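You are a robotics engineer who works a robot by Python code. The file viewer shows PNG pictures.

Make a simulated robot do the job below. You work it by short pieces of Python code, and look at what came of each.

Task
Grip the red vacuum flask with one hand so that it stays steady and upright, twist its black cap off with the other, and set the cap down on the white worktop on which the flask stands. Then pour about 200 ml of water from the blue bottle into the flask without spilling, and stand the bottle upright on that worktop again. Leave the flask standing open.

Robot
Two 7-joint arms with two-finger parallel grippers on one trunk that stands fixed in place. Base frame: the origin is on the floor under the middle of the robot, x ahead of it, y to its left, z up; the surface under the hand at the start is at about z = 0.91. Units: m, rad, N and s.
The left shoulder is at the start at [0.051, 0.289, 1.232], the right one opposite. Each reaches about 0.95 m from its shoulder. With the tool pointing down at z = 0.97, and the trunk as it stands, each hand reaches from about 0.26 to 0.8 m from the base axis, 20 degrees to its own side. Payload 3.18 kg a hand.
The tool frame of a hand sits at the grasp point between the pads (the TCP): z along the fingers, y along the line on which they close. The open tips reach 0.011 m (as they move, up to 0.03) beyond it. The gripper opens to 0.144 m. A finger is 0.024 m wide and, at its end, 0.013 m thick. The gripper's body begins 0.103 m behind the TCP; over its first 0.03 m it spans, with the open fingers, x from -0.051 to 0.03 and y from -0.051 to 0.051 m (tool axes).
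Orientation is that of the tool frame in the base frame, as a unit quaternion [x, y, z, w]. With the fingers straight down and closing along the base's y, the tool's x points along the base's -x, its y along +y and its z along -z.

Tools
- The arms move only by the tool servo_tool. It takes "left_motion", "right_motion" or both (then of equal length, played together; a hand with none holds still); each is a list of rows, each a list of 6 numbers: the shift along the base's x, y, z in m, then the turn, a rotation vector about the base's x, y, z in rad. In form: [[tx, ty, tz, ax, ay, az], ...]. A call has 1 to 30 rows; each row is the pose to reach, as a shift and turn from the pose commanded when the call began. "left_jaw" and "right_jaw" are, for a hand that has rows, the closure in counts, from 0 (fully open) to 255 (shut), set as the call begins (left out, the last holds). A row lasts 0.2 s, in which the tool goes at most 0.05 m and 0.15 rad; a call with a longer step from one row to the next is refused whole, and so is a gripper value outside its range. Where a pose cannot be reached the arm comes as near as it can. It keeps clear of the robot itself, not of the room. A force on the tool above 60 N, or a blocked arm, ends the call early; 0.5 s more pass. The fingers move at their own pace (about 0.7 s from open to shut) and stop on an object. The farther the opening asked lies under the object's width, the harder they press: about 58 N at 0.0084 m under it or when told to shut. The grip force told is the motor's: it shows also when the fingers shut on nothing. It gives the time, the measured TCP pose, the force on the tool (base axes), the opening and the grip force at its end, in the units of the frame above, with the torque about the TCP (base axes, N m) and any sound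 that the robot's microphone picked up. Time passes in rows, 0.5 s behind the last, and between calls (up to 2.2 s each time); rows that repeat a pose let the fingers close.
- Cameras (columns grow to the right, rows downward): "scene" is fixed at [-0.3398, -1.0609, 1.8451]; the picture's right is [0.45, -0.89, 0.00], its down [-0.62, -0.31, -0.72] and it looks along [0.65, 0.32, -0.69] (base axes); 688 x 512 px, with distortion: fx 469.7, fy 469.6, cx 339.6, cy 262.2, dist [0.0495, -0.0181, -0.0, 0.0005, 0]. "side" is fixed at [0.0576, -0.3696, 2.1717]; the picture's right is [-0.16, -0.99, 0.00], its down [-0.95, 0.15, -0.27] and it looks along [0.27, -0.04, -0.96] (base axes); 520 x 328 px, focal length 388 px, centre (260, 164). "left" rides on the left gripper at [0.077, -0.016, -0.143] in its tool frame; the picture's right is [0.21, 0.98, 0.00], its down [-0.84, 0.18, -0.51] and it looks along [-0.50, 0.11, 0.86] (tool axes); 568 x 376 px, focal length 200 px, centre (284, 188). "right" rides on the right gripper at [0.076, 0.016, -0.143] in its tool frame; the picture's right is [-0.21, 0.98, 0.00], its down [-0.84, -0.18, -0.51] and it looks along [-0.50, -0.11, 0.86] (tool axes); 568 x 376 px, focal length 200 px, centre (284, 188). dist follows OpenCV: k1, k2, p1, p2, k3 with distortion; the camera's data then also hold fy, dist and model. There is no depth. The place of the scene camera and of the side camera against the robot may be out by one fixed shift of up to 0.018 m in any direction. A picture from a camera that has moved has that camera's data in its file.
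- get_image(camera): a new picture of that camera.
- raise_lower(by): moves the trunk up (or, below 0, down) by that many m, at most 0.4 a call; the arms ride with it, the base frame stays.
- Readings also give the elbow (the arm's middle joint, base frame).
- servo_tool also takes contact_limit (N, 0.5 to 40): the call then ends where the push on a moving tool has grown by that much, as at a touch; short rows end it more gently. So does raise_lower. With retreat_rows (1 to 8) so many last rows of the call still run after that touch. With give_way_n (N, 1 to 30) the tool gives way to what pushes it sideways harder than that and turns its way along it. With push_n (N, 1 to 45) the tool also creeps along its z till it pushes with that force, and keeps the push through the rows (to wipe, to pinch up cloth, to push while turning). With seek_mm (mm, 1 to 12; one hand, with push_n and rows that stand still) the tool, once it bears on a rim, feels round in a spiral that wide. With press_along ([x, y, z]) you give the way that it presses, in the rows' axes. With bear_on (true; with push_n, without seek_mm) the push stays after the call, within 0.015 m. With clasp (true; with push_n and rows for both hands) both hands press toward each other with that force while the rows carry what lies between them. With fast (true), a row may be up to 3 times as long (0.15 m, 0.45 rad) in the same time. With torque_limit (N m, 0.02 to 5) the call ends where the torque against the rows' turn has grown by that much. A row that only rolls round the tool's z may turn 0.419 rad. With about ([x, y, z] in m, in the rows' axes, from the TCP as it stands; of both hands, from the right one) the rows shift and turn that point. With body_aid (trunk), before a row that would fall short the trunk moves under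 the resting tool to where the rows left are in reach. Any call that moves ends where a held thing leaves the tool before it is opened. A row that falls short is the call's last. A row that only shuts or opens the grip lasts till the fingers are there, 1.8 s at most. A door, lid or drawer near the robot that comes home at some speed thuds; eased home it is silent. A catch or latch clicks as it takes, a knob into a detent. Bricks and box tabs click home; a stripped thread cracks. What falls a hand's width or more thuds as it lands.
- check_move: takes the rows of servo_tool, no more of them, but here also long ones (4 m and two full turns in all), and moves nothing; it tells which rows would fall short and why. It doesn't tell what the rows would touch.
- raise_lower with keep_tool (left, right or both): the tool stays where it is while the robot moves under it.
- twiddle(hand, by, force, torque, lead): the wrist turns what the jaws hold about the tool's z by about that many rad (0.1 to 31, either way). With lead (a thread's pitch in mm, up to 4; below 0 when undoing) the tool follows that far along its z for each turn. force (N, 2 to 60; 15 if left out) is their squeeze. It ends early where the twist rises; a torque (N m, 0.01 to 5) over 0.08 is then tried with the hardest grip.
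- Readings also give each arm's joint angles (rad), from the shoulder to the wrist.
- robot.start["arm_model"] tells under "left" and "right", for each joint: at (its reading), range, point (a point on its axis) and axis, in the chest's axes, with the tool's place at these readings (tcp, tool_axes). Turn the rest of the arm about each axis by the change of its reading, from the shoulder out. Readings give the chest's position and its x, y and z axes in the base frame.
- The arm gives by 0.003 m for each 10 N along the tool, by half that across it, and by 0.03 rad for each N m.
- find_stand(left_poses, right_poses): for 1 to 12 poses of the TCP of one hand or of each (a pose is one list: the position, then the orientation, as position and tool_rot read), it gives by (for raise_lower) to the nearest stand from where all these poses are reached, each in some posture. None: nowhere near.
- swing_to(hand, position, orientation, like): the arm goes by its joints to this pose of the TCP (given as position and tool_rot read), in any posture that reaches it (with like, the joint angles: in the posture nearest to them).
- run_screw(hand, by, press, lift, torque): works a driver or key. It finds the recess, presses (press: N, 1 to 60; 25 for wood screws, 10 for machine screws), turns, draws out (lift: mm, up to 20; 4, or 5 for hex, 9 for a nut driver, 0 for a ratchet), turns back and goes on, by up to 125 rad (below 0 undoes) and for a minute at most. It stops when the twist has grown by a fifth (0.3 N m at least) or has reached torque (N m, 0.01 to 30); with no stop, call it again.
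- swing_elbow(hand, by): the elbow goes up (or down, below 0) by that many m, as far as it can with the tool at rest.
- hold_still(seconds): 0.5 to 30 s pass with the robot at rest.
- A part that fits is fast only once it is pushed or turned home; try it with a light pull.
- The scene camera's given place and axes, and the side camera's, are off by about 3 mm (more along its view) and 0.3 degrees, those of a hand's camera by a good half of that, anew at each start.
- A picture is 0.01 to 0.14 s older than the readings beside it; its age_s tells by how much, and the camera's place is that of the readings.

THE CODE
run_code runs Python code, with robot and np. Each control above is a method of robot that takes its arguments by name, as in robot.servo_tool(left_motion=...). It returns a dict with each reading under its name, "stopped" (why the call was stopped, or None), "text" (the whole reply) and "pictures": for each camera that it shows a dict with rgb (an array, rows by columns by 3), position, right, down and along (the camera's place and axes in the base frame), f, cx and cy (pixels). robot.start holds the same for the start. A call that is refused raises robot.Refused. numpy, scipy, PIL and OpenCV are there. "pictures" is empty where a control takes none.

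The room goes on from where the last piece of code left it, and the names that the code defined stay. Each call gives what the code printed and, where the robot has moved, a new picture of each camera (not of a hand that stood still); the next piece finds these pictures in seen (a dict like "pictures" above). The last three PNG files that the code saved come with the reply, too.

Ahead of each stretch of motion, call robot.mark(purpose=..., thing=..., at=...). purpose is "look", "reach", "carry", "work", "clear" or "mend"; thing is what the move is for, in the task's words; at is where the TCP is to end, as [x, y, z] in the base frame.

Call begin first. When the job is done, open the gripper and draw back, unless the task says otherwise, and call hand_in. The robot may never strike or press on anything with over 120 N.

Request:
begin()

```text
The code runs in /workdir/runs/start0.
t: 0.0
left_position: [0.3389, -0.0444, 1.3739]
left_tool_rot: [-0.001, 1.0, -0.001, 0.0]
left_wrist_force: [-0.2, 0.6, -0.4]
left_wrist_torque: [0.03, 0.01, 0.02]
left_finger_gap: 0.1438
left_grip_force: 0.1
left_joint angles: [2.473, 0.035, -1.513, 1.328, -1.538, 2.299, -2.543]
left_elbow: [0.2792, 0.2678, 1.5187]
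right_position: [0.3675, -0.437, 1.4672]
right_tool_rot: [0.002, 1.0, -0.001, 0.002]
right_wrist_force: [0.4, -0.2, 0.3]
right_wrist_torque: [0.01, 0.0, 0.03]
right_finger_gap: 0.1437
right_grip_force: 0.0
right_joint angles: [0.0, 2.56, 0.431, 1.281, -1.815, 2.777, 2.128]
right_elbow: [0.0814, -0.4762, 1.5414]
trunk travel left (down, up): [-0.311, 0.058]
chest position: [0.0317, -0.0002, 1.2323]
chest axes: [[1.0, 0.0, -0.0059], [0.0, 1.0, 0.0], [0.0059, 0.0, 1.0]]
at 0 s; pictures: scene, right, left, side
```

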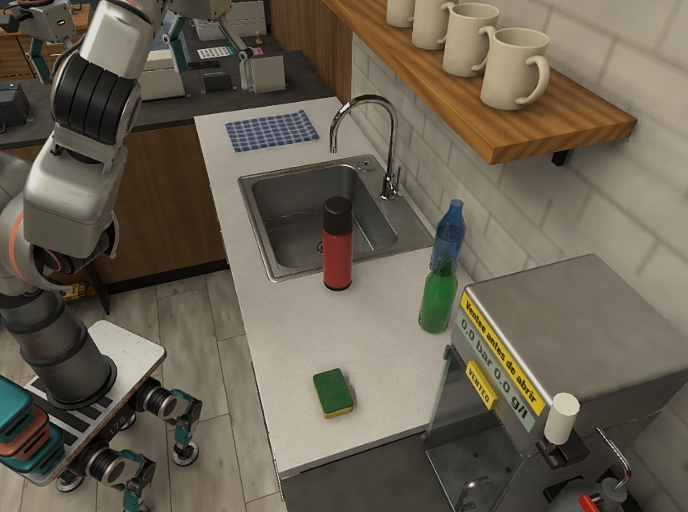

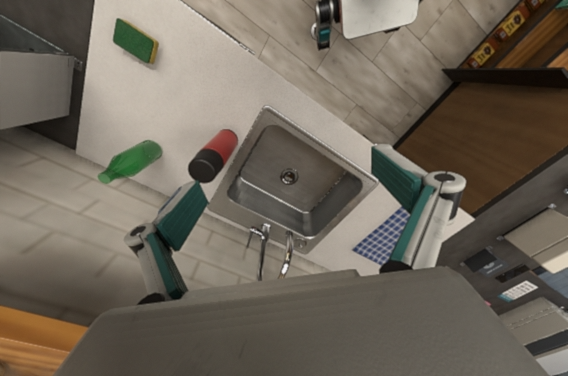

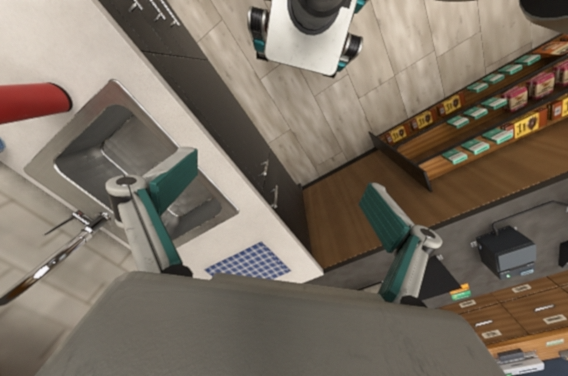

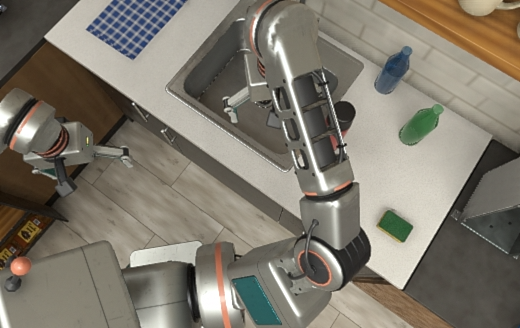

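```python
import cv2, json
from PIL import Image
s=robot.start
print(s.keys())
for k,v in s['pictures'].items():
    print(k,{a:(b if a!='rgb' else b.shape) for a,b in v.items()})
print(json.dumps(s['arm_model'],default=str))
def crop(p,x0,y0,x1,y1,sc,name):
    im=Image.fromarray(p['rgb'] if isinstance(p,dict) else p).crop((x0,y0,x1,y1)).resize((int((x1-x0)*sc),int((y1-y0)*sc)),Image.BICUBIC)
    im.save(name)
P=s['pictures']
crop(P['scene'],290,170,490,350,5,'a.png')
crop(P['side'],300,20,480,180,5,'b.png')
crop(P['right'],80,90,300,290,4,'c.png')
```

```text
dict_keys(['stopped', 'text', 't', 'left_position', 'left_tool_rot', 'left_wrist_force', 'left_wrist_torque', 'left_finger_gap', 'left_grip_force', 'left_joint angles', 'left_elbow', 'right_position', 'right_tool_rot', 'right_wrist_force', 'right_wrist_torque', 'right_finger_gap', 'right_grip_force', 'right_joint angles', 'right_elbow', 'trunk travel left (down, up)', 'chest position', 'chest axes', 'pictures', 'arm_model'])
scene {'position': array([-0.3398, -1.0609,  1.8451]), 'right': array([ 0.448, -0.894,  0.   ]), 'down': array([-0.6187, -0.3101, -0.7218]), 'along': array([ 0.6453,  0.3234, -0.6921]), 'f': 469.7, 'cx': 339.6, 'cy': 262.2, 'fy': 469.6, 'dist': array([ 0.0495, -0.0181, -0.    ,  0.0005,  0.    ]), 'model': 'radial', 'age_s': 0.046, 'rgb': (512, 688, 3)}
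right {'position': array([ 0.2922, -0.4199,  1.6107]), 'right': array([0.2093, 0.9779, 0.0015]), 'down': array([ 0.8416, -0.181 ,  0.5089]), 'along': array([ 0.4979, -0.1052, -0.8608]), 'f': 200.0, 'cx': 284.0, 'cy': 188.0, 'age_s': 0.039, 'rgb': (376, 568, 3)}
left {'position': array([ 0.2639, -0.0598,  1.5164]), 'right': array([-2.082e-01,  9.781e-01, -7.000e-04]), 'down': array([0.8429, 0.1798, 0.5071]), 'along': array([ 0.4962,  0.105 , -0.8619]), 'f': 200.0, 'cx': 284.0, 'cy': 188.0, 'age_s': 0.047, 'rgb': (376, 568, 3)}
side {'position': array([ 0.0576, -0.3696,  2.1717]), 'right': array([-0.1607, -0.987 ,  0.    ]), 'down': array([-0.9492,  0.1546, -0.2739]), 'along': array([ 0.2704, -0.044 , -0.9617]), 'f': 387.6, 'cx': 260.0, 'cy': 164.0, 'age_s': 0.056, 'rgb': (328, 520, 3)}
{"left": {"at": [2.47278, 0.0356, -1.51355, 1.32802, -1.53694, 2.2979, -2.54225], "range": [[-1.15192, 2.96706], [-0.40143, 2.56563], [-2.56563, 2.56563], [0.03491, 2.51327], [-2.86234, 2.86234], [-2.86234, 2.86234], [-3.00197, 3.00197]], "point": [[0.02, 0.2156, 0.0], [0.02, 0.2886, 0.0], [0.0877, 0.2925, 0.0856], [0.2449, 0.2703, 0.2874], [0.2775, 0.1757, 0.3376], [0.3065, -0.0436, 0.3947], [0.3068, -0.0437, 0.3397]], "axis": [[0.0, -1.0, 0.0], [-0.7845, 0.0, 0.6201], [-0.6197, -0.0356, -0.784], [0.7845, -0.0571, -0.6175], [-0.1269, 0.9599, -0.25], [0.4848, 0.716, 0.5023], [-0.0059, 0.0011, 1.0]], "slides": [false, false, false, false, false, false, false], "tcp": [0.308, -0.0439, 0.1437], "tool_axes": [[-1.0, -0.0009, -0.0059], [-0.0009, 1.0, -0.0011], [0.0059, -0.0011, -1.0]]}, "right": {"at": [-0.00087, 2.55987, 0.43197, 1.28177, -1.81567, 2.77682, 2.12703], "range": [[-1.15192, 2.96706], [-0.40143, 2.56563], [-2.56563, 2.56563], [0.03491, 2.51327], [-2.86234, 2.86234], [-2.86234, 2.86234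], [-3.00197, 3.00197]], "point": [[0.02, -0.2157, 0.0], [0.02, -0.2886, 0.0], [0.0201, -0.3486, 0.0912], [0.0487, -0.4777, 0.3113], [0.1342, -0.478, 0.3835], [0.3332, -0.4372, 0.4881], [0.3337, -0.4372, 0.4331]], "axis": [[0.0, -1.0, 0.0], [-1.0, 0.0, 0.0008], [0.0007, -0.5495, 0.8355], [-0.4182, 0.7588, 0.4993], [0.8709, 0.1787, 0.4578], [0.7403, 0.4563, -0.4938], [0.0085, 0.0002, -1.0]], "slides": [false, false, false, false, false, false, false], "tcp": [0.3354, -0.4372, 0.2371], "tool_axes": [[-1.0, 0.0014, -0.0085], [0.0014, 1.0, 0.0002], [0.0085, 0.0002, -1.0]]}}
at 0 s; pictures: a.png, b.png, c.png
```

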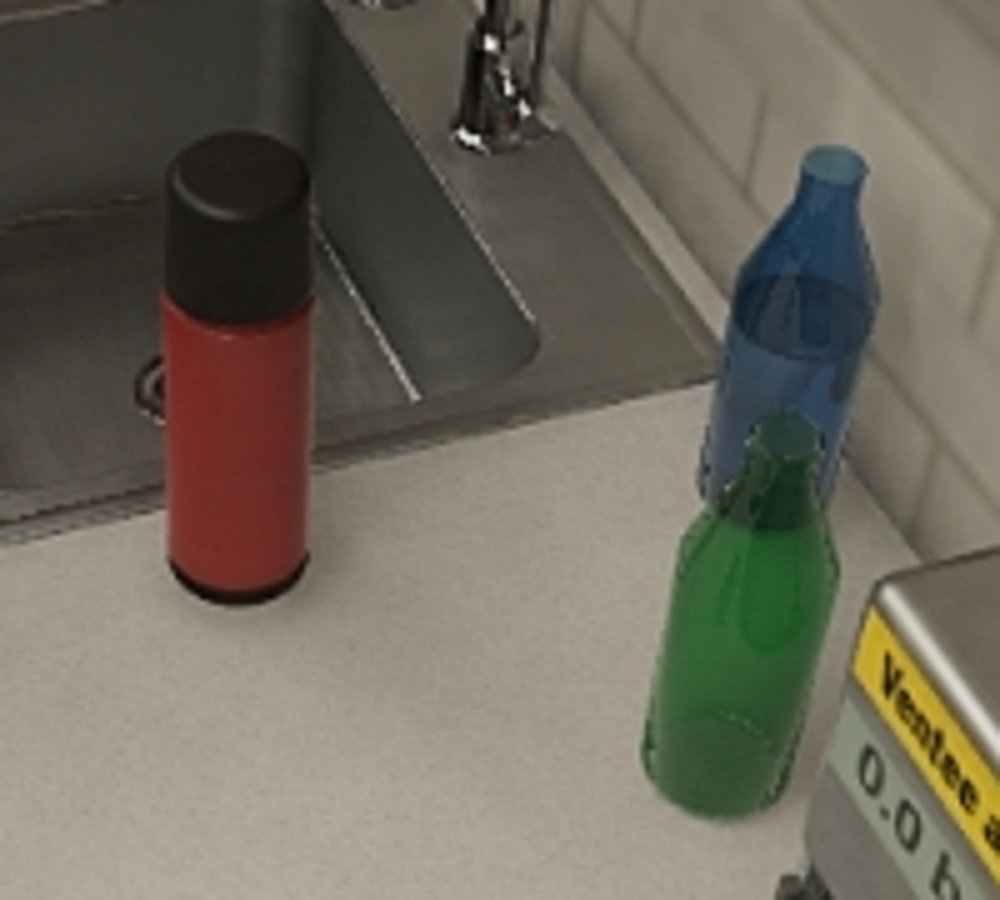

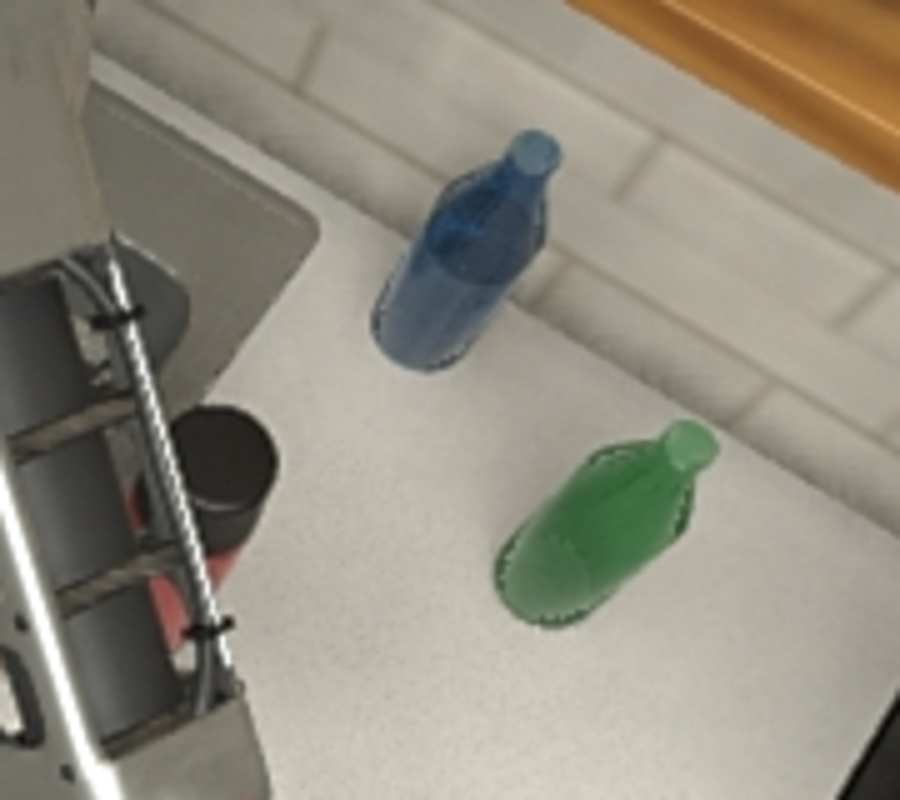

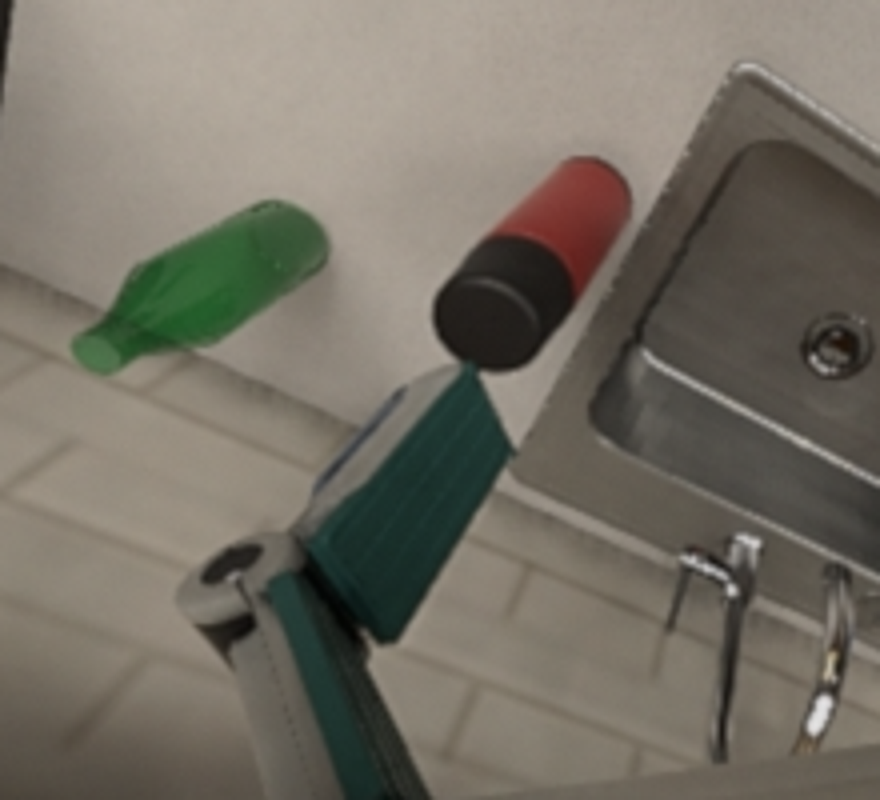

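```python
from scipy.spatial.transform import Rotation as Rot
from scipy.optimize import least_squares
np.set_printoptions(precision=4,suppress=True,linewidth=150)
def camR(p): return np.array([p['right'],p['down'],p['along']])
def KD(p):
    K=np.array([[p['f'],0,p['cx']],[0,p.get('fy',p['f']),p['cy']],[0,0,1.]])
    D=np.array(p['dist']) if 'dist' in p else np.zeros(5)
    return K,D
def ray(p,u,v):
    K,D=KD(p)
    x=cv2.undistortPoints(np.array([[[u,v]]],float),K,D)[0,0]
    d=camR(p).T@np.array([x[0],x[1],1.]); return np.array(p['position']),d/np.linalg.norm(d)
def proj(p,X):
    X=np.atleast_2d(np.array(X,float)); K,D=KD(p)
    Xc=(X-p['position'])@camR(p).T
    return cv2.projectPoints(Xc,np.zeros(3),np.zeros(3),K,D)[0][:,0]
def onz(p,u,v,z):
    o,d=ray(p,u,v); return o+d*(z-o[2])/d[2]
def tri(obs):
    A=np.zeros((3,3));b=np.zeros(3);rs=[]
    for p,u,v in obs:
        o,d=ray(p,u,v);M=np.eye(3)-np.outer(d,d);A+=M;b+=M@o;rs.append((o,M))
    X=np.linalg.solve(A,b); return X,[round(float(np.linalg.norm(M@(X-o))),4) for o,M in rs]
sc,sd,rc,lc=P['scene'],P['side'],P['right'],P['left']
a=lambda u,v:(sc,290+u/5,170+v/5)
b=lambda u,v:(sd,300+u/5,20+v/5)
c=lambda u,v:(rc,80+u/4,90+v/4)
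print('cap top',tri([a(238,176),b(220,457),c(486,322)]), tri([a(238,176),b(220,457)]))
print('green top',tri([a(786,437),b(690,446),c(97,352)]),tri([a(786,437),b(690,446)]))
print('blue top',tri([a(834,166),b(535,153)]))
print('sponge',tri([(sc,333,391),(sd,394,224),(rc,134,40)]))
for n,o in dict(flask=a(238,560),green=a(718,765),greenb=b(548,578),blue=b(423,325),greenc=c(285,240),flaskc=c(592,195)).items(): print(n,onz(*o,0.91))
for uv in [(194,117),(279,473),(425,428),(340,97),(435,243),(238,179),(270,281),(372,154),(389,195)]: print(uv,onz(sc,*uv,0.91))
for uv in [(45,37),(401,289),(492,136),(364,64),(167,88),(285,172)]: print('side',uv,onz(sd,*uv,0.91))
for uv in [(266,105),(208,208),(378,182),(306,256),(77,152)]: print('r',uv,onz(rc,*uv,0.91))
for uv in [(113,78),(24,170),(238,212),(324,274)]: print('l',uv,onz(lc,*uv,0.91))
crop(sc,0,0,688,512,2,'a.png');crop(sd,0,0,520,328,2.5,'b.png');crop(lc,0,0,300,330,3,'c.png')
```

```text
cap top (array([ 0.451 , -0.6613,  1.1791]), [0.002, 0.0079, 0.0066]) (array([ 0.4437, -0.6649,  1.1878]), [0.002, 0.002])
green top (array([ 0.4294, -0.9388,  1.1452]), [0.003, 0.0086, 0.0067]) (array([ 0.4199, -0.9388,  1.157 ]), [0.0017, 0.0017])
blue top (array([ 0.6168, -0.9016,  1.1568]), [0.0019, 0.0019])
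sponge (array([ 0.1395, -0.8068,  0.9396]), [0.0018, 0.006, 0.0044])
flask [ 0.4591 -0.6543  0.91  ]
green [ 0.4399 -0.9359  0.91  ]
greenb [ 0.43   -0.9542  0.91  ]
blue [ 0.6317 -0.9167  0.91  ]
greenc [ 0.4377 -0.9462  0.91  ]
flaskc [ 0.457  -0.6574  0.91  ]
(194, 117) [1.0451 0.3164 0.91  ]
(279, 473) [-0.0509 -0.7841  0.91  ]
(425, 428) [ 0.1641 -1.008   0.91  ]
(340, 97) [ 1.4938 -0.1438  0.91  ]
(435, 243) [ 0.7345 -0.8423  0.91  ]
(238, 179) [ 0.7498 -0.1155  0.91  ]
(270, 281) [ 0.379  -0.4859  0.91  ]
(372, 154) [ 1.1141 -0.4689  0.91  ]
(389, 195) [ 0.8997 -0.6261  0.91  ]
side (45, 37) [1.0279 0.2856 0.91  ]
side (401, 289) [-0.0556 -0.794   0.91  ]
side (492, 136) [ 0.3828 -1.2348  0.91  ]
side (364, 64) [ 0.7262 -0.8634  0.91  ]
side (167, 88) [ 0.7455 -0.1438  0.91  ]
side (285, 172) [ 0.3712 -0.5059  0.91  ]
r (266, 105) [ 0.377  -0.4971  0.91  ]
r (208, 208) [ 0.7267 -0.8478  0.91  ]
r (378, 182) [ 0.7493 -0.1319  0.91  ]
r (306, 256) [ 1.1146 -0.4802  0.91  ]
r (77, 152) [ 0.3875 -1.2167  0.91  ]
l (113, 78) [ 0.3759 -0.5013  0.91  ]
l (24, 170) [ 0.7261 -0.8509  0.91  ]
l (238, 212) [ 0.7524 -0.1343  0.91  ]
l (324, 274) [1.0332 0.2961 0.91  ]
at 0 s; pictures: a.png, b.png, c.png
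```

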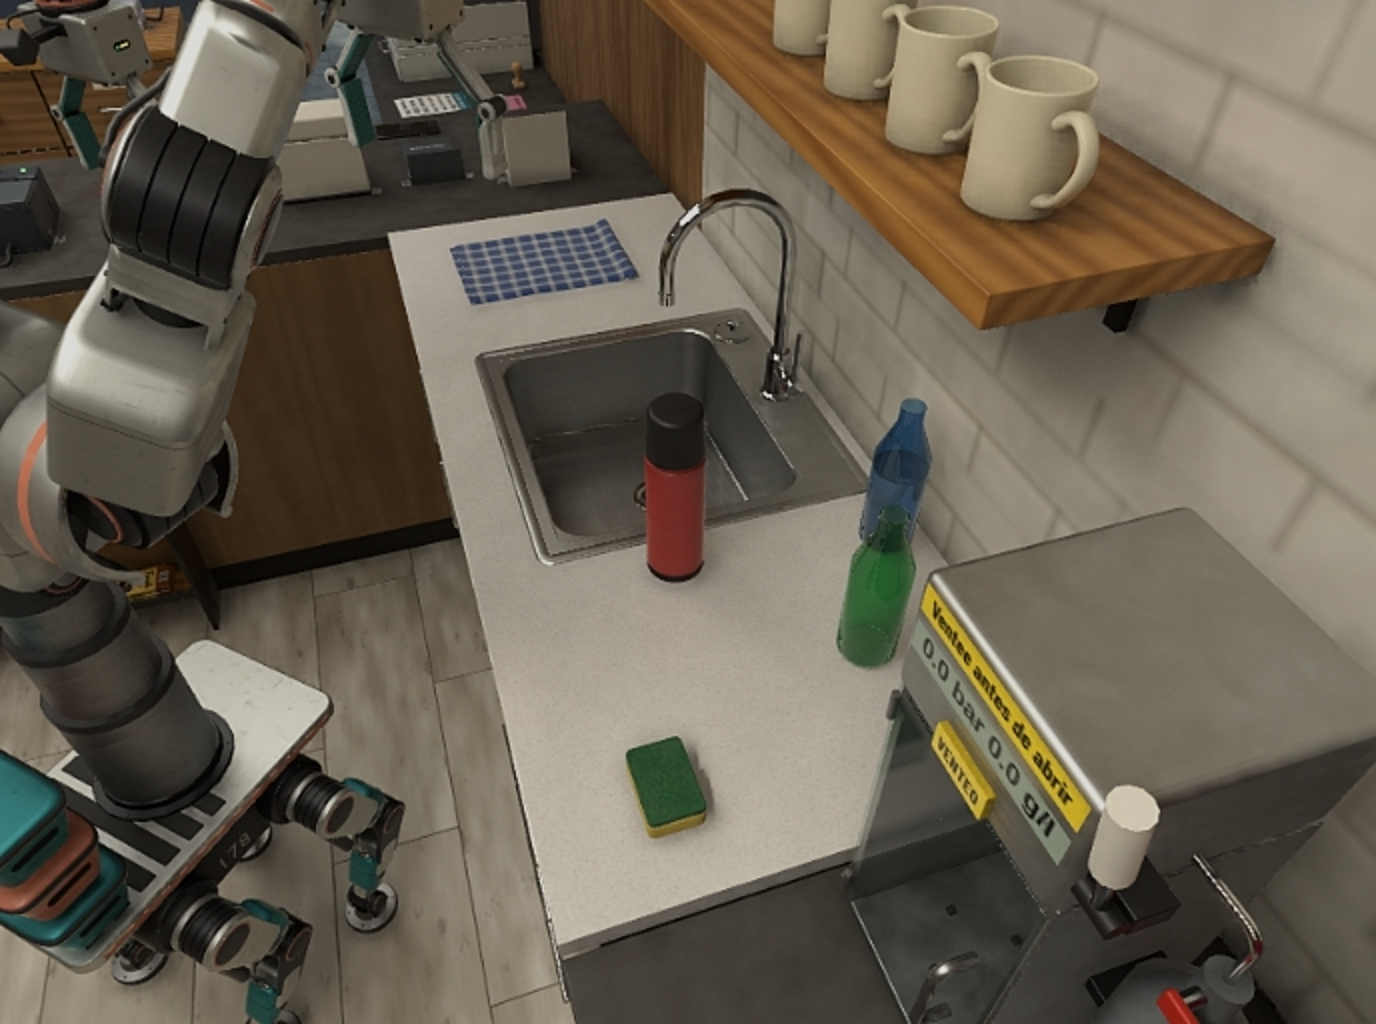

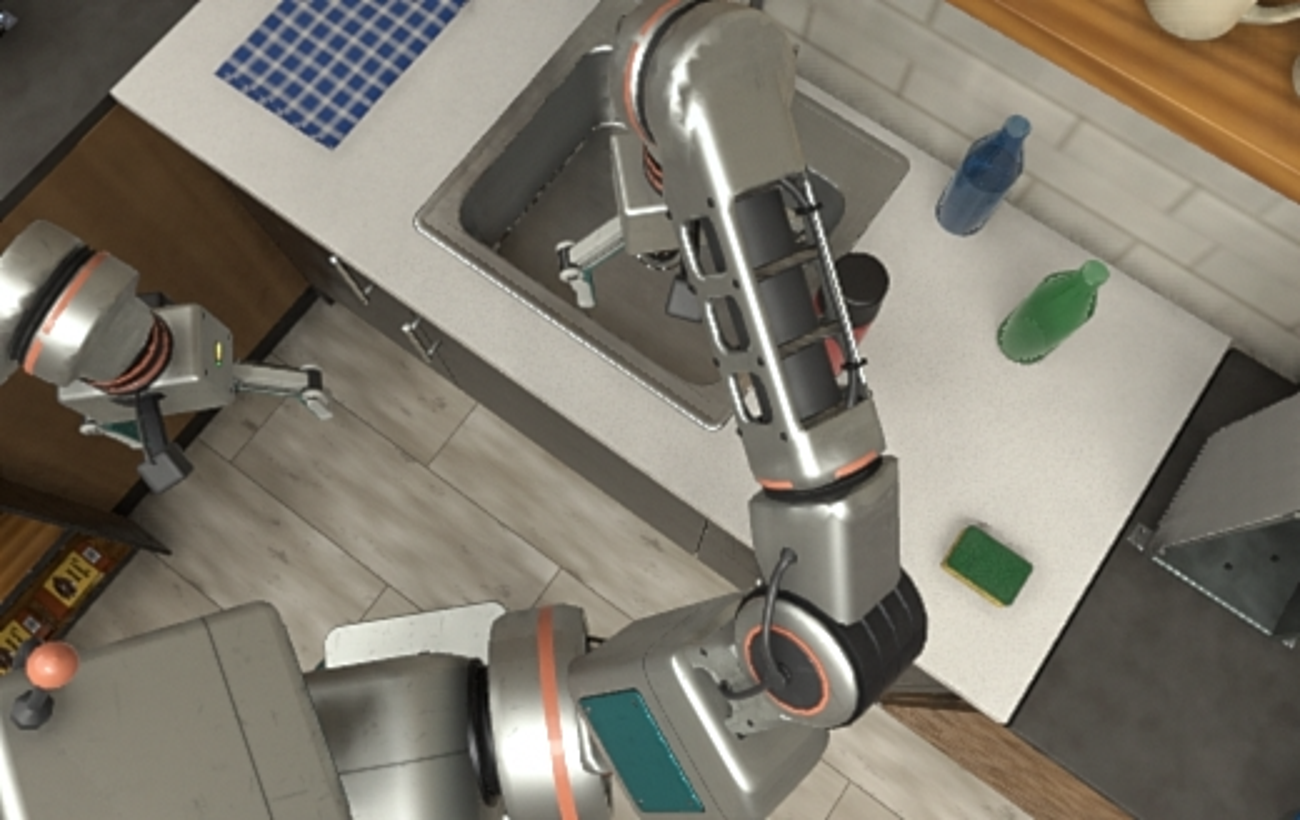

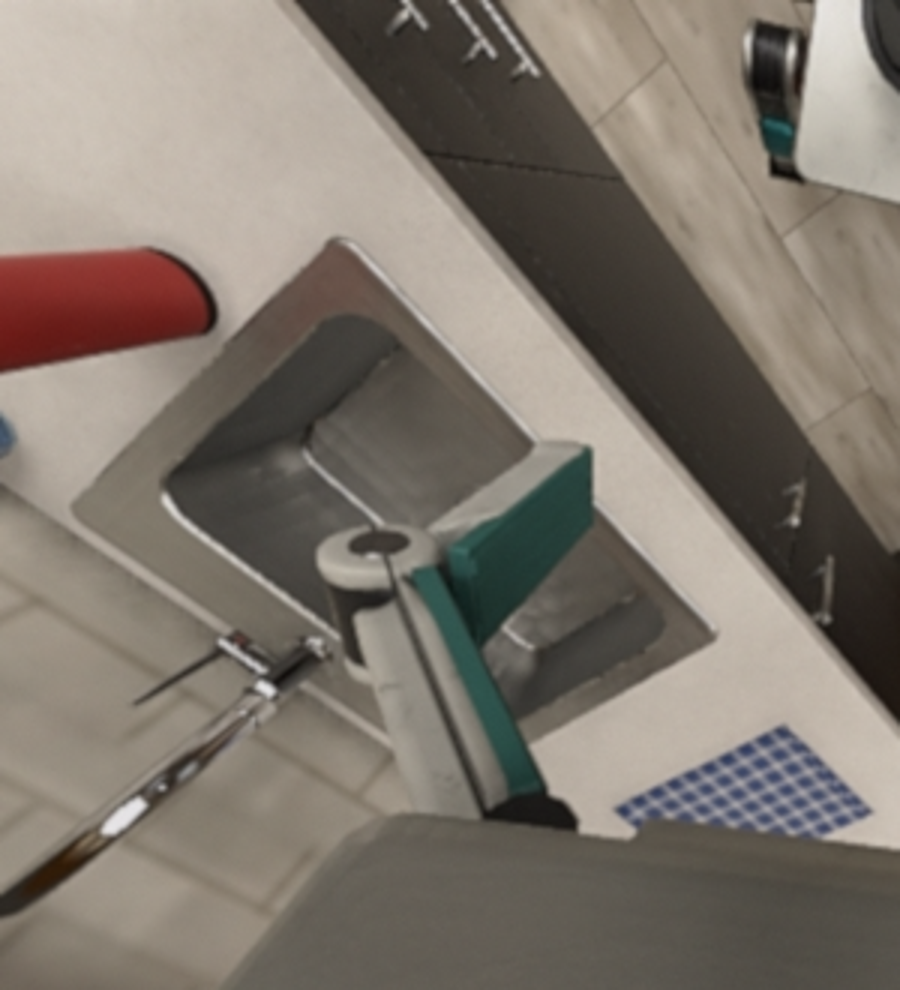

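```python
def onplane(p,u,v,n,d0):
    o,d=ray(p,u,v); n=np.array(n); return o+d*(d0-o@n)/(d@n)
nw=np.array([1,-1,0])/2**.5; tw=np.array([1,1,0])/2**.5
X=onplane(sc,637,120,nw,1.134);print('shelf back',X,X@tw)
Y=onz(sc,494,147,X[2]);print('shelf front',Y,Y@nw,Y@tw, onplane(sc,490,164,nw,Y@nw))
print('shelf side cam',onplane(sd,420,24,nw,Y@nw))
fb=onz(sc,389,195,0.92); print('tap',fb,[onplane(sc,u,v,tw,fb@tw) for u,v in [(333,151),(368,96),(340,110)]])
m0=onz(sc,425,440,0.90);print('mach',m0,m0@tw,[onplane(sc,u,v,tw,m0@tw) for u,v in [(466,287),(593,254)]])
def Rtool(z,y):
    z=np.array(z,float);z/=np.linalg.norm(z);y=np.array(y,float);y-=z*(y@z);y/=np.linalg.norm(y)
    return Rot.from_matrix(np.array([np.cross(y,z),y,z]).T)
def Rside(head,pitch=0,camup=True):
    h,p=np.radians([head,pitch]); z=[np.cos(h)*np.cos(p),np.sin(h)*np.cos(p),-np.sin(p)]
    y=np.array([-np.sin(h),np.cos(h),0])*(-1 if camup else 1)
    return Rtool(z,y)
print(Rside(0).as_matrix())
for pos in [(0.455,-0.66,1.04),(0.40,-0.60,1.04),(0.36,-0.57,1.04),(0.31,-0.54,1.04)]:
    for cu in (True,False):
        r=robot.find_stand(left_poses=[list(pos)+list(Rside(-68,5,cu).as_quat())]); print(pos,cu,r['text'])
r=robot.find_stand(right_poses=[[0.455,-0.66,1.14,0,1,0,0],[0.31,-0.54,1.14,0,1,0,0],[0.625,-0.905,1.0]+list(Rside(-47,0).as_quat())]);print(r['text'])
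```

```text
shelf back [ 0.4442 -1.1595  1.5067] -0.505847931129992
shelf front [ 0.2774 -0.9905  1.5067] 0.8965506660917697 -0.5042632779350513 [ 0.2767 -0.9912  1.4802]
shelf side cam [ 0.4938 -0.7742  1.4836]
tap [ 0.8865 -0.6308  0.92  ] [array([ 0.7491, -0.4934,  1.1216]), array([ 0.822 , -0.5663,  1.273 ]), array([ 0.7644, -0.5087,  1.245 ])]
mach [ 0.1447 -1.016   0.9   ] -0.6161024792558228 [array([ 0.145 , -1.0163,  1.3622]), array([ 0.2939, -1.1652,  1.3636])]
[[ 0.  0.  1.]
 [ 0. -1.  0.]
 [ 1.  0.  0.]]
(0.455, -0.66, 1.04) True by: None
(0.455, -0.66, 1.04) False by: None
(0.4, -0.6, 1.04) True by: None
(0.4, -0.6, 1.04) False by: None
(0.36, -0.57, 1.04) True by: None
(0.36, -0.57, 1.04) False by: None
(0.31, -0.54, 1.04) True by: None
(0.31, -0.54, 1.04) False by: None
by: -0.1
at 0 s; pictures: scene, side
```

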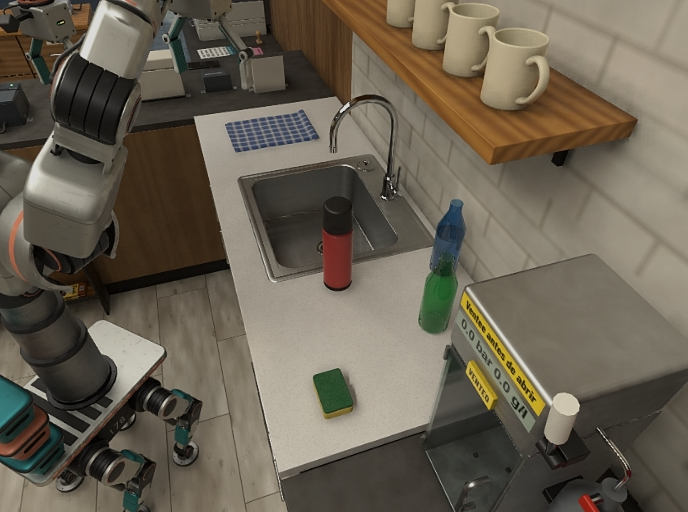

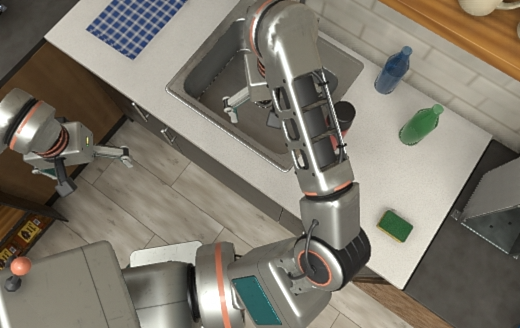

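```python
import time
AM=s['arm_model']
def fk(hand,q,chest=None,full=False):
    m=AM[hand]; R=np.eye(3); t=np.zeros(3); pts=[]
    for i in range(7):
        p=np.array(m['point'][i]); ax=np.array(m['axis'][i]); ax=ax/np.linalg.norm(ax)
        pts.append(R@p+t)
        Ri=cv2.Rodrigues(ax*(q[i]-m['at'][i]))[0]
        t=R@(p-Ri@p)+t; R=R@Ri
    cp=np.array(s['chest position']) if chest is None else np.array(chest); CA=np.array(s['chest axes']).T
    tcp=cp+CA@(R@np.array(m['tcp'])+t); RT=CA@R@np.array(m['tool_axes']).T
    if full: return tcp,RT,cp+np.array(pts)@CA.T
    return tcp,RT
print(fk('left',s['left_joint angles'],full=True)); print(fk('right',s['right_joint angles']))
def rows_to(cur_p,cur_R,poses):
    return [list(map(float,np.r_[np.array(p)-cur_p,(R*cur_R.inv()).as_rotvec()])) for p,R in poses]
Lp=np.array(s['left_position']);LR=Rot.from_quat(s['left_tool_rot'])
Rp=np.array(s['right_position']);RR=Rot.from_quat(s['right_tool_rot'])
t0=time.time()
r=robot.check_move(left_motion=rows_to(Lp,LR,[((0.31,-0.54,1.04),Rside(-75,5))]));print(r['text'],r.keys(),time.time()-t0)
for pos in [(0.28,-0.52,1.04),(0.33,-0.475,1.04),(0.40,-0.405,1.04),(0.5,-0.305,1.04),(0.57,-0.235,1.04)]:
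    out=[]
    for h in (-45,-60,-75,-90,-105):
        r=robot.find_stand(left_poses=[list(pos)+list(Rside(h,5,True).as_quat())]); out.append((h,r['by']))
    print(pos,out,time.time()-t0)
```

```text
(array([ 0.3403, -0.0442,  1.3742]), array([[-1.    , -0.0002,  0.0005],
       [-0.0002,  1.    , -0.0003],
       [-0.0005, -0.0003, -1.    ]]), array([[ 0.0517,  0.2154,  1.2322],
       [ 0.0517,  0.2884,  1.2322],
       [ 0.1199,  0.2922,  1.3174],
       [ 0.2782,  0.2699,  1.5183],
       [ 0.311 ,  0.1753,  1.5683],
       [ 0.3402, -0.0441,  1.6252],
       [ 0.3402, -0.0441,  1.5702]]))
(array([ 0.3683, -0.4375,  1.4677]), array([[-1.    ,  0.0034,  0.0033],
       [ 0.0034,  1.    ,  0.0011],
       [-0.0033,  0.0011, -1.    ]]))
left hand would fall short: row 1 (row 1: the arm would meet the robot's body; short by 0.139 m and 0.506 rad; no clear posture reaches the last pose from here; with body_aid the robot looks for a place from which the rows are in reach) dict_keys(['stopped', 'text', 'left hand would fall short', 'pictures']) 0.5080265998840332
(0.28, -0.52, 1.04) [(-45, None), (-60, None), (-75, None), (-90, None), (-105, None)] 1.2477917671203613
(0.33, -0.475, 1.04) [(-45, None), (-60, None), (-75, None), (-90, None), (-105, None)] 1.9851453304290771
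(0.4, -0.405, 1.04) [(-45, None), (-60, None), (-75, 0.0), (-90, -0.1), (-105, -0.2)] 2.720553398132324
(0.5, -0.305, 1.04) [(-45, 0.0), (-60, 0.0), (-75, 0.0), (-90, -0.1), (-105, -0.2)] 3.427004337310791
(0.57, -0.235, 1.04) [(-45, 0.0), (-60, 0.0), (-75, 0.0), (-90, -0.1), (-105, -0.3)] 4.157124042510986
at 0 s; pictures: scene, side
```

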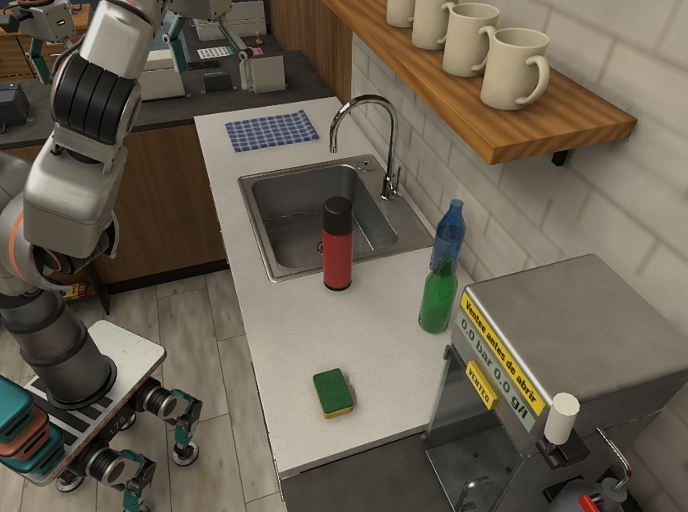

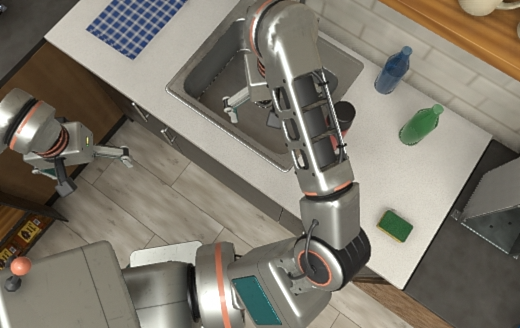

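```python
def W(n,t,z): return nw*n+tw*t+np.array([0,0,z])
for pitch in (90,85,80,75,70):
    out=[]
    for n in (0.555,0.57):
        pos=W(n,0.24,0.955)
        r=robot.find_stand(left_poses=[list(pos)+list(Rside(-45,pitch,False).as_quat())]); out.append((n,r['by']))
    print('cap set',pitch,out)
for t in (0.02,0.06,0.10,0.14):
    pos=W(0.57,t,1.03); out=[]
    for h,p in ((-50,0),(-60,0),(-70,0),(-60,15)):
        r=robot.find_stand(left_poses=[list(pos)+list(Rside(h,p,True).as_quat())],right_poses=[list(W(0.57,t,1.14))+[0,1,0,0]]); out.append((h,p,r['by']))
    print(pos,out)
for h,p in ((-47,0),(-47,10),(-47,20),(-47,30),(-47,40),(-30,0),(-65,0),(-30,20),(-65,20)):
    print(h,p,[robot.find_stand(right_poses=[[0.625,-0.905,1.01]+list(Rside(h,p,cu).as_quat())])['by'] for cu in (True,False)])
```

```text
cap set 90 [(0.555, None), (0.57, None)]
cap set 85 [(0.555, None), (0.57, None)]
cap set 80 [(0.555, None), (0.57, None)]
cap set 75 [(0.555, None), (0.57, None)]
cap set 70 [(0.555, -0.1), (0.57, None)]
[ 0.4172 -0.3889  1.03  ] [(-50, 0, None), (-60, 0, None), (-70, 0, 0.0), (-60, 15, None)]
[ 0.4455 -0.3606  1.03  ] [(-50, 0, -0.1), (-60, 0, 0.0), (-70, 0, 0.0), (-60, 15, 0.0)]
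[ 0.4738 -0.3323  1.03  ] [(-50, 0, 0.0), (-60, 0, 0.0), (-70, 0, 0.0), (-60, 15, 0.0)]
[ 0.502  -0.3041  1.03  ] [(-50, 0, 0.0), (-60, 0, 0.0), (-70, 0, 0.0), (-60, 15, 0.0)]
-47 0 [-0.2, -0.2]
-47 10 [-0.2, -0.2]
-47 20 [-0.2, -0.2]
-47 30 [-0.2, -0.2]
-47 40 [-0.2, -0.2]
-30 0 [-0.2, -0.2]
-65 0 [-0.2, -0.2]
-30 20 [-0.2, -0.2]
-65 20 [-0.2, -0.2]
at 0 s; pictures: scene, side
```

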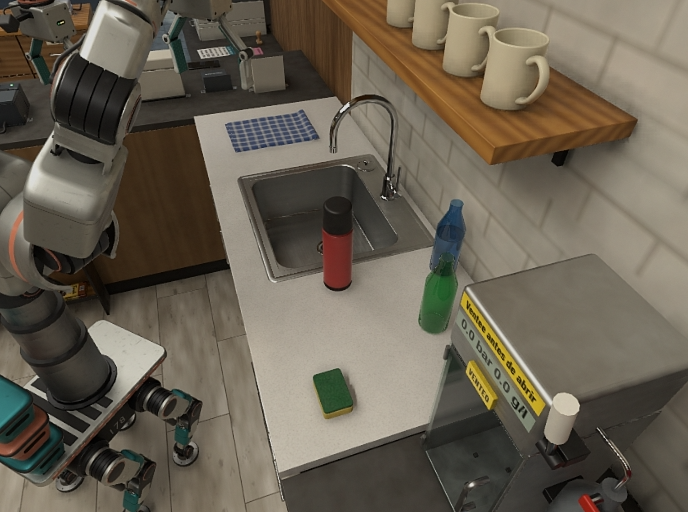

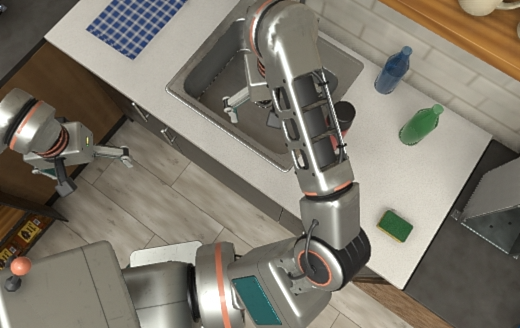

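```python
q=np.array(s['left_joint angles'])
for q4 in (0.035,0.1,0.2,0.3,0.5,0.8,2.5):
    q[3]=q4; _,_,pts=fk('left',q,full=True); print(q4,np.linalg.norm(pts[5]-pts[1]))
def interp(p0,R0,p1,R1,n):
    p0=np.array(p0);p1=np.array(p1);rv=(R1*R0.inv()).as_rotvec()
    return [(p0+(p1-p0)*k/n,Rot.from_rotvec(rv*k/n)*R0) for k in range(1,n+1)]
for pitch in (90,85,80,75,70):
    r=robot.check_move(left_motion=rows_to(Lp,LR,interp(Lp,LR,W(0.565,0.24,0.955),Rside(-45,pitch,False),4)));print(pitch,r['text'])
for h,p in ((-47,0),(-47,20)):
  for cu in (True,False):
    r=robot.check_move(right_motion=rows_to(Rp,RR,interp(Rp,RR,(0.625,-0.905,1.01),Rside(h,p,cu),4)));print(h,p,cu,r['text'])
for pos,h in (((0.33,-0.49,1.04),-90),((0.33,-0.49,1.04),-80),((0.31,-0.53,1.04),-85),((0.4455,-0.3606,1.03),-65)):
  for cu in (True,False):
    r=robot.check_move(left_motion=rows_to(Lp,LR,interp(Lp,LR,pos,Rside(h,5,cu),4)));print(pos,h,cu,r['text'])
```

```text
0.035 0.7010006044269383
0.1 0.7022677682087302
0.2 0.7027709824425343
0.3 0.7015203685351165
0.5 0.6937746250634289
0.8 0.669223363852154
2.5 0.2814080620963636
90 left hand would fall short: row 3, 4 (row 3: the arm would meet the robot's body; short by 0.061 m and 0.105 rad; no clear posture reaches the last pose from here; it does with the tool turned by [-0.367, -0.367, 0.0] rad about the base axes; with body_aid the robot looks for a place from which the rows are in reach)
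85 left hand would fall short: row 3, 4 (row 3: the arm would meet the robot's body; short by 0.032 m and 0.052 rad; no clear posture reaches the last pose from here; it does with the tool turned by [-0.192, -0.192, 0.0] rad about the base axes; with body_aid the robot looks for a place from which the rows are in reach)
80 left hand would fall short: row 4 (row 4: the arm would meet the robot's body; short by 0.107 m and 0.175 rad; no clear posture reaches the last pose from here; it does with the tool turned by [-0.192, -0.192, 0.0] rad about the base axes; with body_aid the robot looks for a place from which the rows are in reach)
75 left hand would fall short: row 4 (row 4: the arm would meet the robot's body; short by 0.054 m and 0.087 rad; no clear posture reaches the last pose from here; it does with the tool turned by [-0.192, -0.192, 0.0] rad about the base axes; with body_aid the robot looks for a place from which the rows are in reach)
70 every row is in reach
-47 0 True right hand would fall short: row 4 (row 4: joint 2, 5 at its end (1 is at the shoulder); short by 0.124 m and 0.454 rad; another posture of the arm reaches the last pose; with body_aid the robot looks for a place from which the rows are in reach)
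-47 0 False right hand would fall short: row 3, 4 (row 3: joint 5, 7 at its end (1 is at the shoulder); short by 0.131 m and 0.314 rad; another posture of the arm reaches the last pose; with body_aid the robot looks for a place from which the rows are in reach)
-47 20 True right hand would fall short: row 4 (row 4: joint 5 at its end (1 is at the shoulder); short by 0.055 m and 0.192 rad; another posture of the arm reaches the last pose; with body_aid the robot looks for a place from which the rows are in reach)
-47 20 False right hand would fall short: row 3, 4 (row 3: joint 1, 7 at its end (1 is at the shoulder); short by 0.154 m and 0.314 rad; another posture of the arm reaches the last pose; with body_aid the robot looks for a place from which the rows are in reach)
(0.33, -0.49, 1.04) -90 True left hand would fall short: row 4 (row 4: the arm would meet the robot's body; short by 0.07 m and 0.244 rad; no clear posture reaches the last pose from here; with body_aid the robot looks for a place from which the rows are in reach)
(0.33, -0.49, 1.04) -90 False left hand would fall short: row 4 (row 4: the arm would meet the robot's body; short by 0.116 m and 0.436 rad; no clear posture reaches the last pose from here; with body_aid the robot looks for a place from which the rows are in reach)
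(0.33, -0.49, 1.04) -80 True left hand would fall short: row 4 (row 4: the arm would meet the robot's body; short by 0.091 m and 0.349 rad; no clear posture reaches the last pose from here; with body_aid the robot looks for a place from which the rows are in reach)
(0.33, -0.49, 1.04) -80 False left hand would fall short: row 3, 4 (row 3: the arm would meet the robot's body; short by 0.031 m and 0.105 rad; no clear posture reaches the last pose from here; with body_aid the robot looks for a place from which the rows are in reach)
(0.31, -0.53, 1.04) -85 True left hand would fall short: row 4 (row 4: the arm would meet the robot's body; short by 0.121 m and 0.436 rad; no clear posture reaches the last pose from here; with body_aid the robot looks for a place from which the rows are in reach)
(0.31, -0.53, 1.04) -85 False left hand would fall short: row 3, 4 (row 3: the arm would meet the robot's body; short by 0.059 m and 0.192 rad; no clear posture reaches the last pose from here; with body_aid the robot looks for a place from which the rows are in reach)
(0.4455, -0.3606, 1.03) -65 True every row is in reach
(0.4455, -0.3606, 1.03) -65 False left hand would fall short: row 3, 4 (row 3: the arm would meet the robot's body; short by 0.014 m and 0.052 rad; another posture of the arm reaches the last pose; with body_aid the robot looks for a place from which the rows are in reach)
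at 0 s; pictures: scene, side
```

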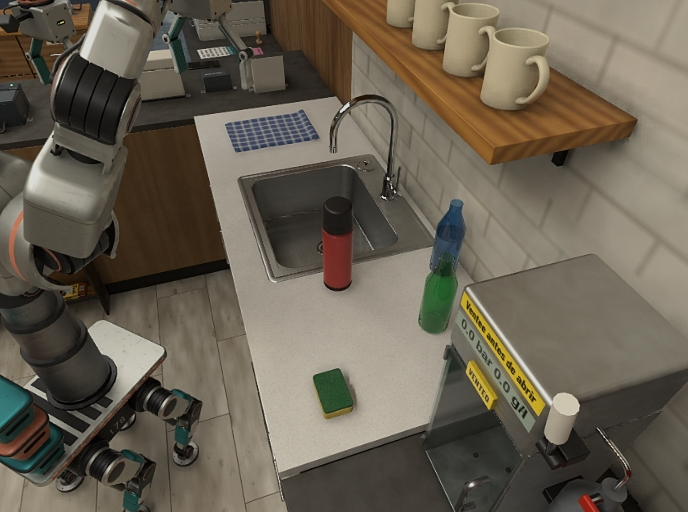

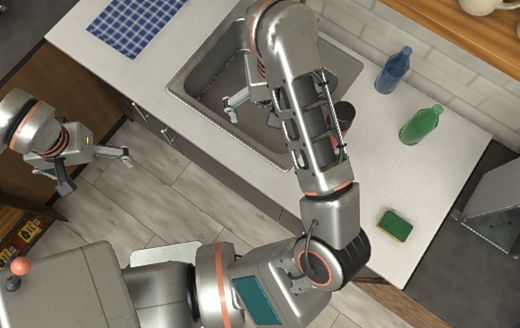

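```python
def shot(cam,n=4):
    ims=[]
    for i in range(n):
        r=robot.get_image(camera=cam); p=r['pictures'][cam]; ims.append(p['rgb'].astype(float))
    p=dict(p); p['rgb']=np.mean(ims,0).round().astype(np.uint8); return p
S0={k:shot(k) for k in ('scene','side','right','left')}
print(robot.get_image(camera='side')['text'])
def tiles(items,name,half=12,scl=10,cols=5):
    T=[]
    for p,u,v in items:
        u0,v0=int(round(u)),int(round(v))
        im=cv2.copyMakeBorder(p['rgb'],50,50,50,50,cv2.BORDER_CONSTANT)[v0+50-half:v0+50+half+1,u0+50-half:u0+50+half+1]
        im=cv2.resize(im,None,fx=scl,fy=scl,interpolation=cv2.INTER_CUBIC).copy()
        c=(int((u-u0+half+.5)*scl),int((v-v0+half+.5)*scl))
        cv2.circle(im,c,2,(255,255,0),-1); cv2.putText(im,f'{u:.1f},{v:.1f}',(2,14),0,.5,(255,255,0),1)
        T.append(im)
    while len(T)%cols: T.append(T[0]*0)
    Image.fromarray(np.vstack([np.hstack(T[i:i+cols]) for i in range(0,len(T),cols)])).save(name)
sc,sd,rc,lc=S0['scene'],S0['side'],S0['right'],S0['left']
def ortho(p,z,x0=-0.15,x1=1.35,y0=-1.3,y1=0.35,res=0.0025):
    xs=np.arange(x1,x0,-res);ys=np.arange(y1,y0,-res)
    X,Y=np.meshgrid(xs,ys,indexing='ij');Pn=np.c_[X.ravel(),Y.ravel(),np.full(X.size,z)]
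    uv=fproj(p,Pn).reshape(*X.shape,2).astype(np.float32)
    return cv2.remap(p['rgb'],uv[...,0],uv[...,1],cv2.INTER_CUBIC)
def fproj(p,X):
    Xc=(np.atleast_2d(X)-p['position'])@camR(p).T; K,D=KD(p)
    zz=np.where(Xc[:,2]>1e-3,Xc[:,2],1e-3); x=Xc[:,0]/zz;y=Xc[:,1]/zz;r2=np.minimum(x*x+y*y,2)
    k=1+D[0]*r2+D[1]*r2*r2
    xd=x*k+2*D[2]*x*y+D[3]*(r2+2*x*x);yd=y*k+D[2]*(r2+2*y*y)+2*D[3]*x*y
    return np.c_[K[0,0]*xd+K[0,2],K[1,1]*yd+K[1,2]]
O=[ortho(p,0.91) for p in (sc,sd,rc,lc)]
Image.fromarray(np.vstack([np.hstack(O[:2]),np.hstack(O[2:])])).save('a.png')
```

```text
taken
at 0 s; pictures: a.png
```

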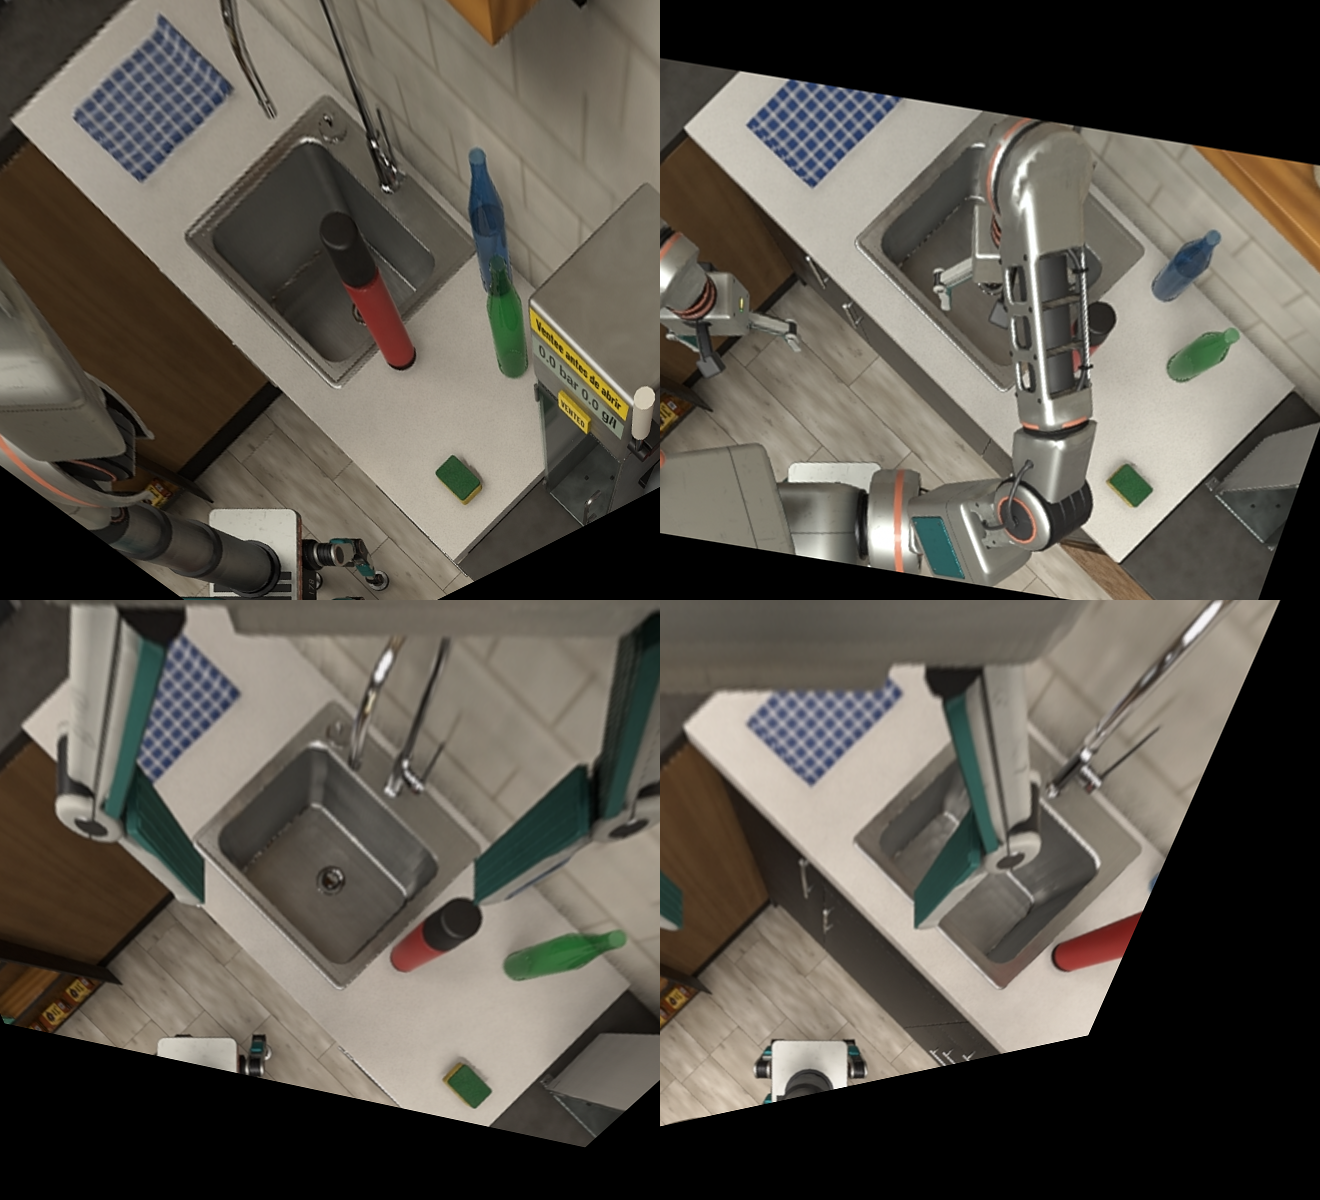

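```python
def o2w(u,v): 
    u%=660;v%=600
    return np.array([1.35-v*.0025,0.35-u*.0025,0.91])
cams=dict(sc=sc,sd=sd,rc=rc,lc=lc)
feat={
 'wt_fl':dict(sc=(12,121),sd=(685,128),rc=(21,725),lc=(683,727)),
 'cloth_a':dict(sc=(74,116),sd=(746,124),lc=(746,724)),
 'cloth_b':dict(sc=(141,182),sd=(813,188),lc=(811,786)),
 'cloth_c':dict(sc=(234,88),rc=(242,693),lc=(903,695)),
 'sink_fl':dict(sc=(186,240),sd=(856,245),lc=(853,843)),
 'sink_fr':dict(sc=(334,388),sd=(1004,392),rc=(341,990),lc=(1001,989)),
 'sink_br':dict(sd=(1144,248),rc=(481,847),lc=(1141,848)),
 'wt_fr':dict(sc=(454,561),sd=(1118,562)),
 'wt_br':dict(sd=(1294,388),rc=(630,986)),
}
F={k:{c:fproj(cams[c],o2w(*uv))[0] for c,uv in v.items()} for k,v in feat.items()}
F['cap']=dict(sc=np.array([337.1,204.7]),sd=np.array([343.7,111]),rc=np.array([201,170]))
F['green']=dict(sc=np.array([446.7,257]),sd=np.array([437.5,108.7]),rc=np.array([103.8,177.5]))
F['blue']=dict(sc=np.array([456.3,202.7]),sd=np.array([406.6,50.1]))
it=[(cams[c],*uv) for k,v in F.items() for c,uv in v.items()]
tiles(it,'a.png',half=14,scl=6,cols=8)
```

```text
at 0 s; pictures: a.png
```

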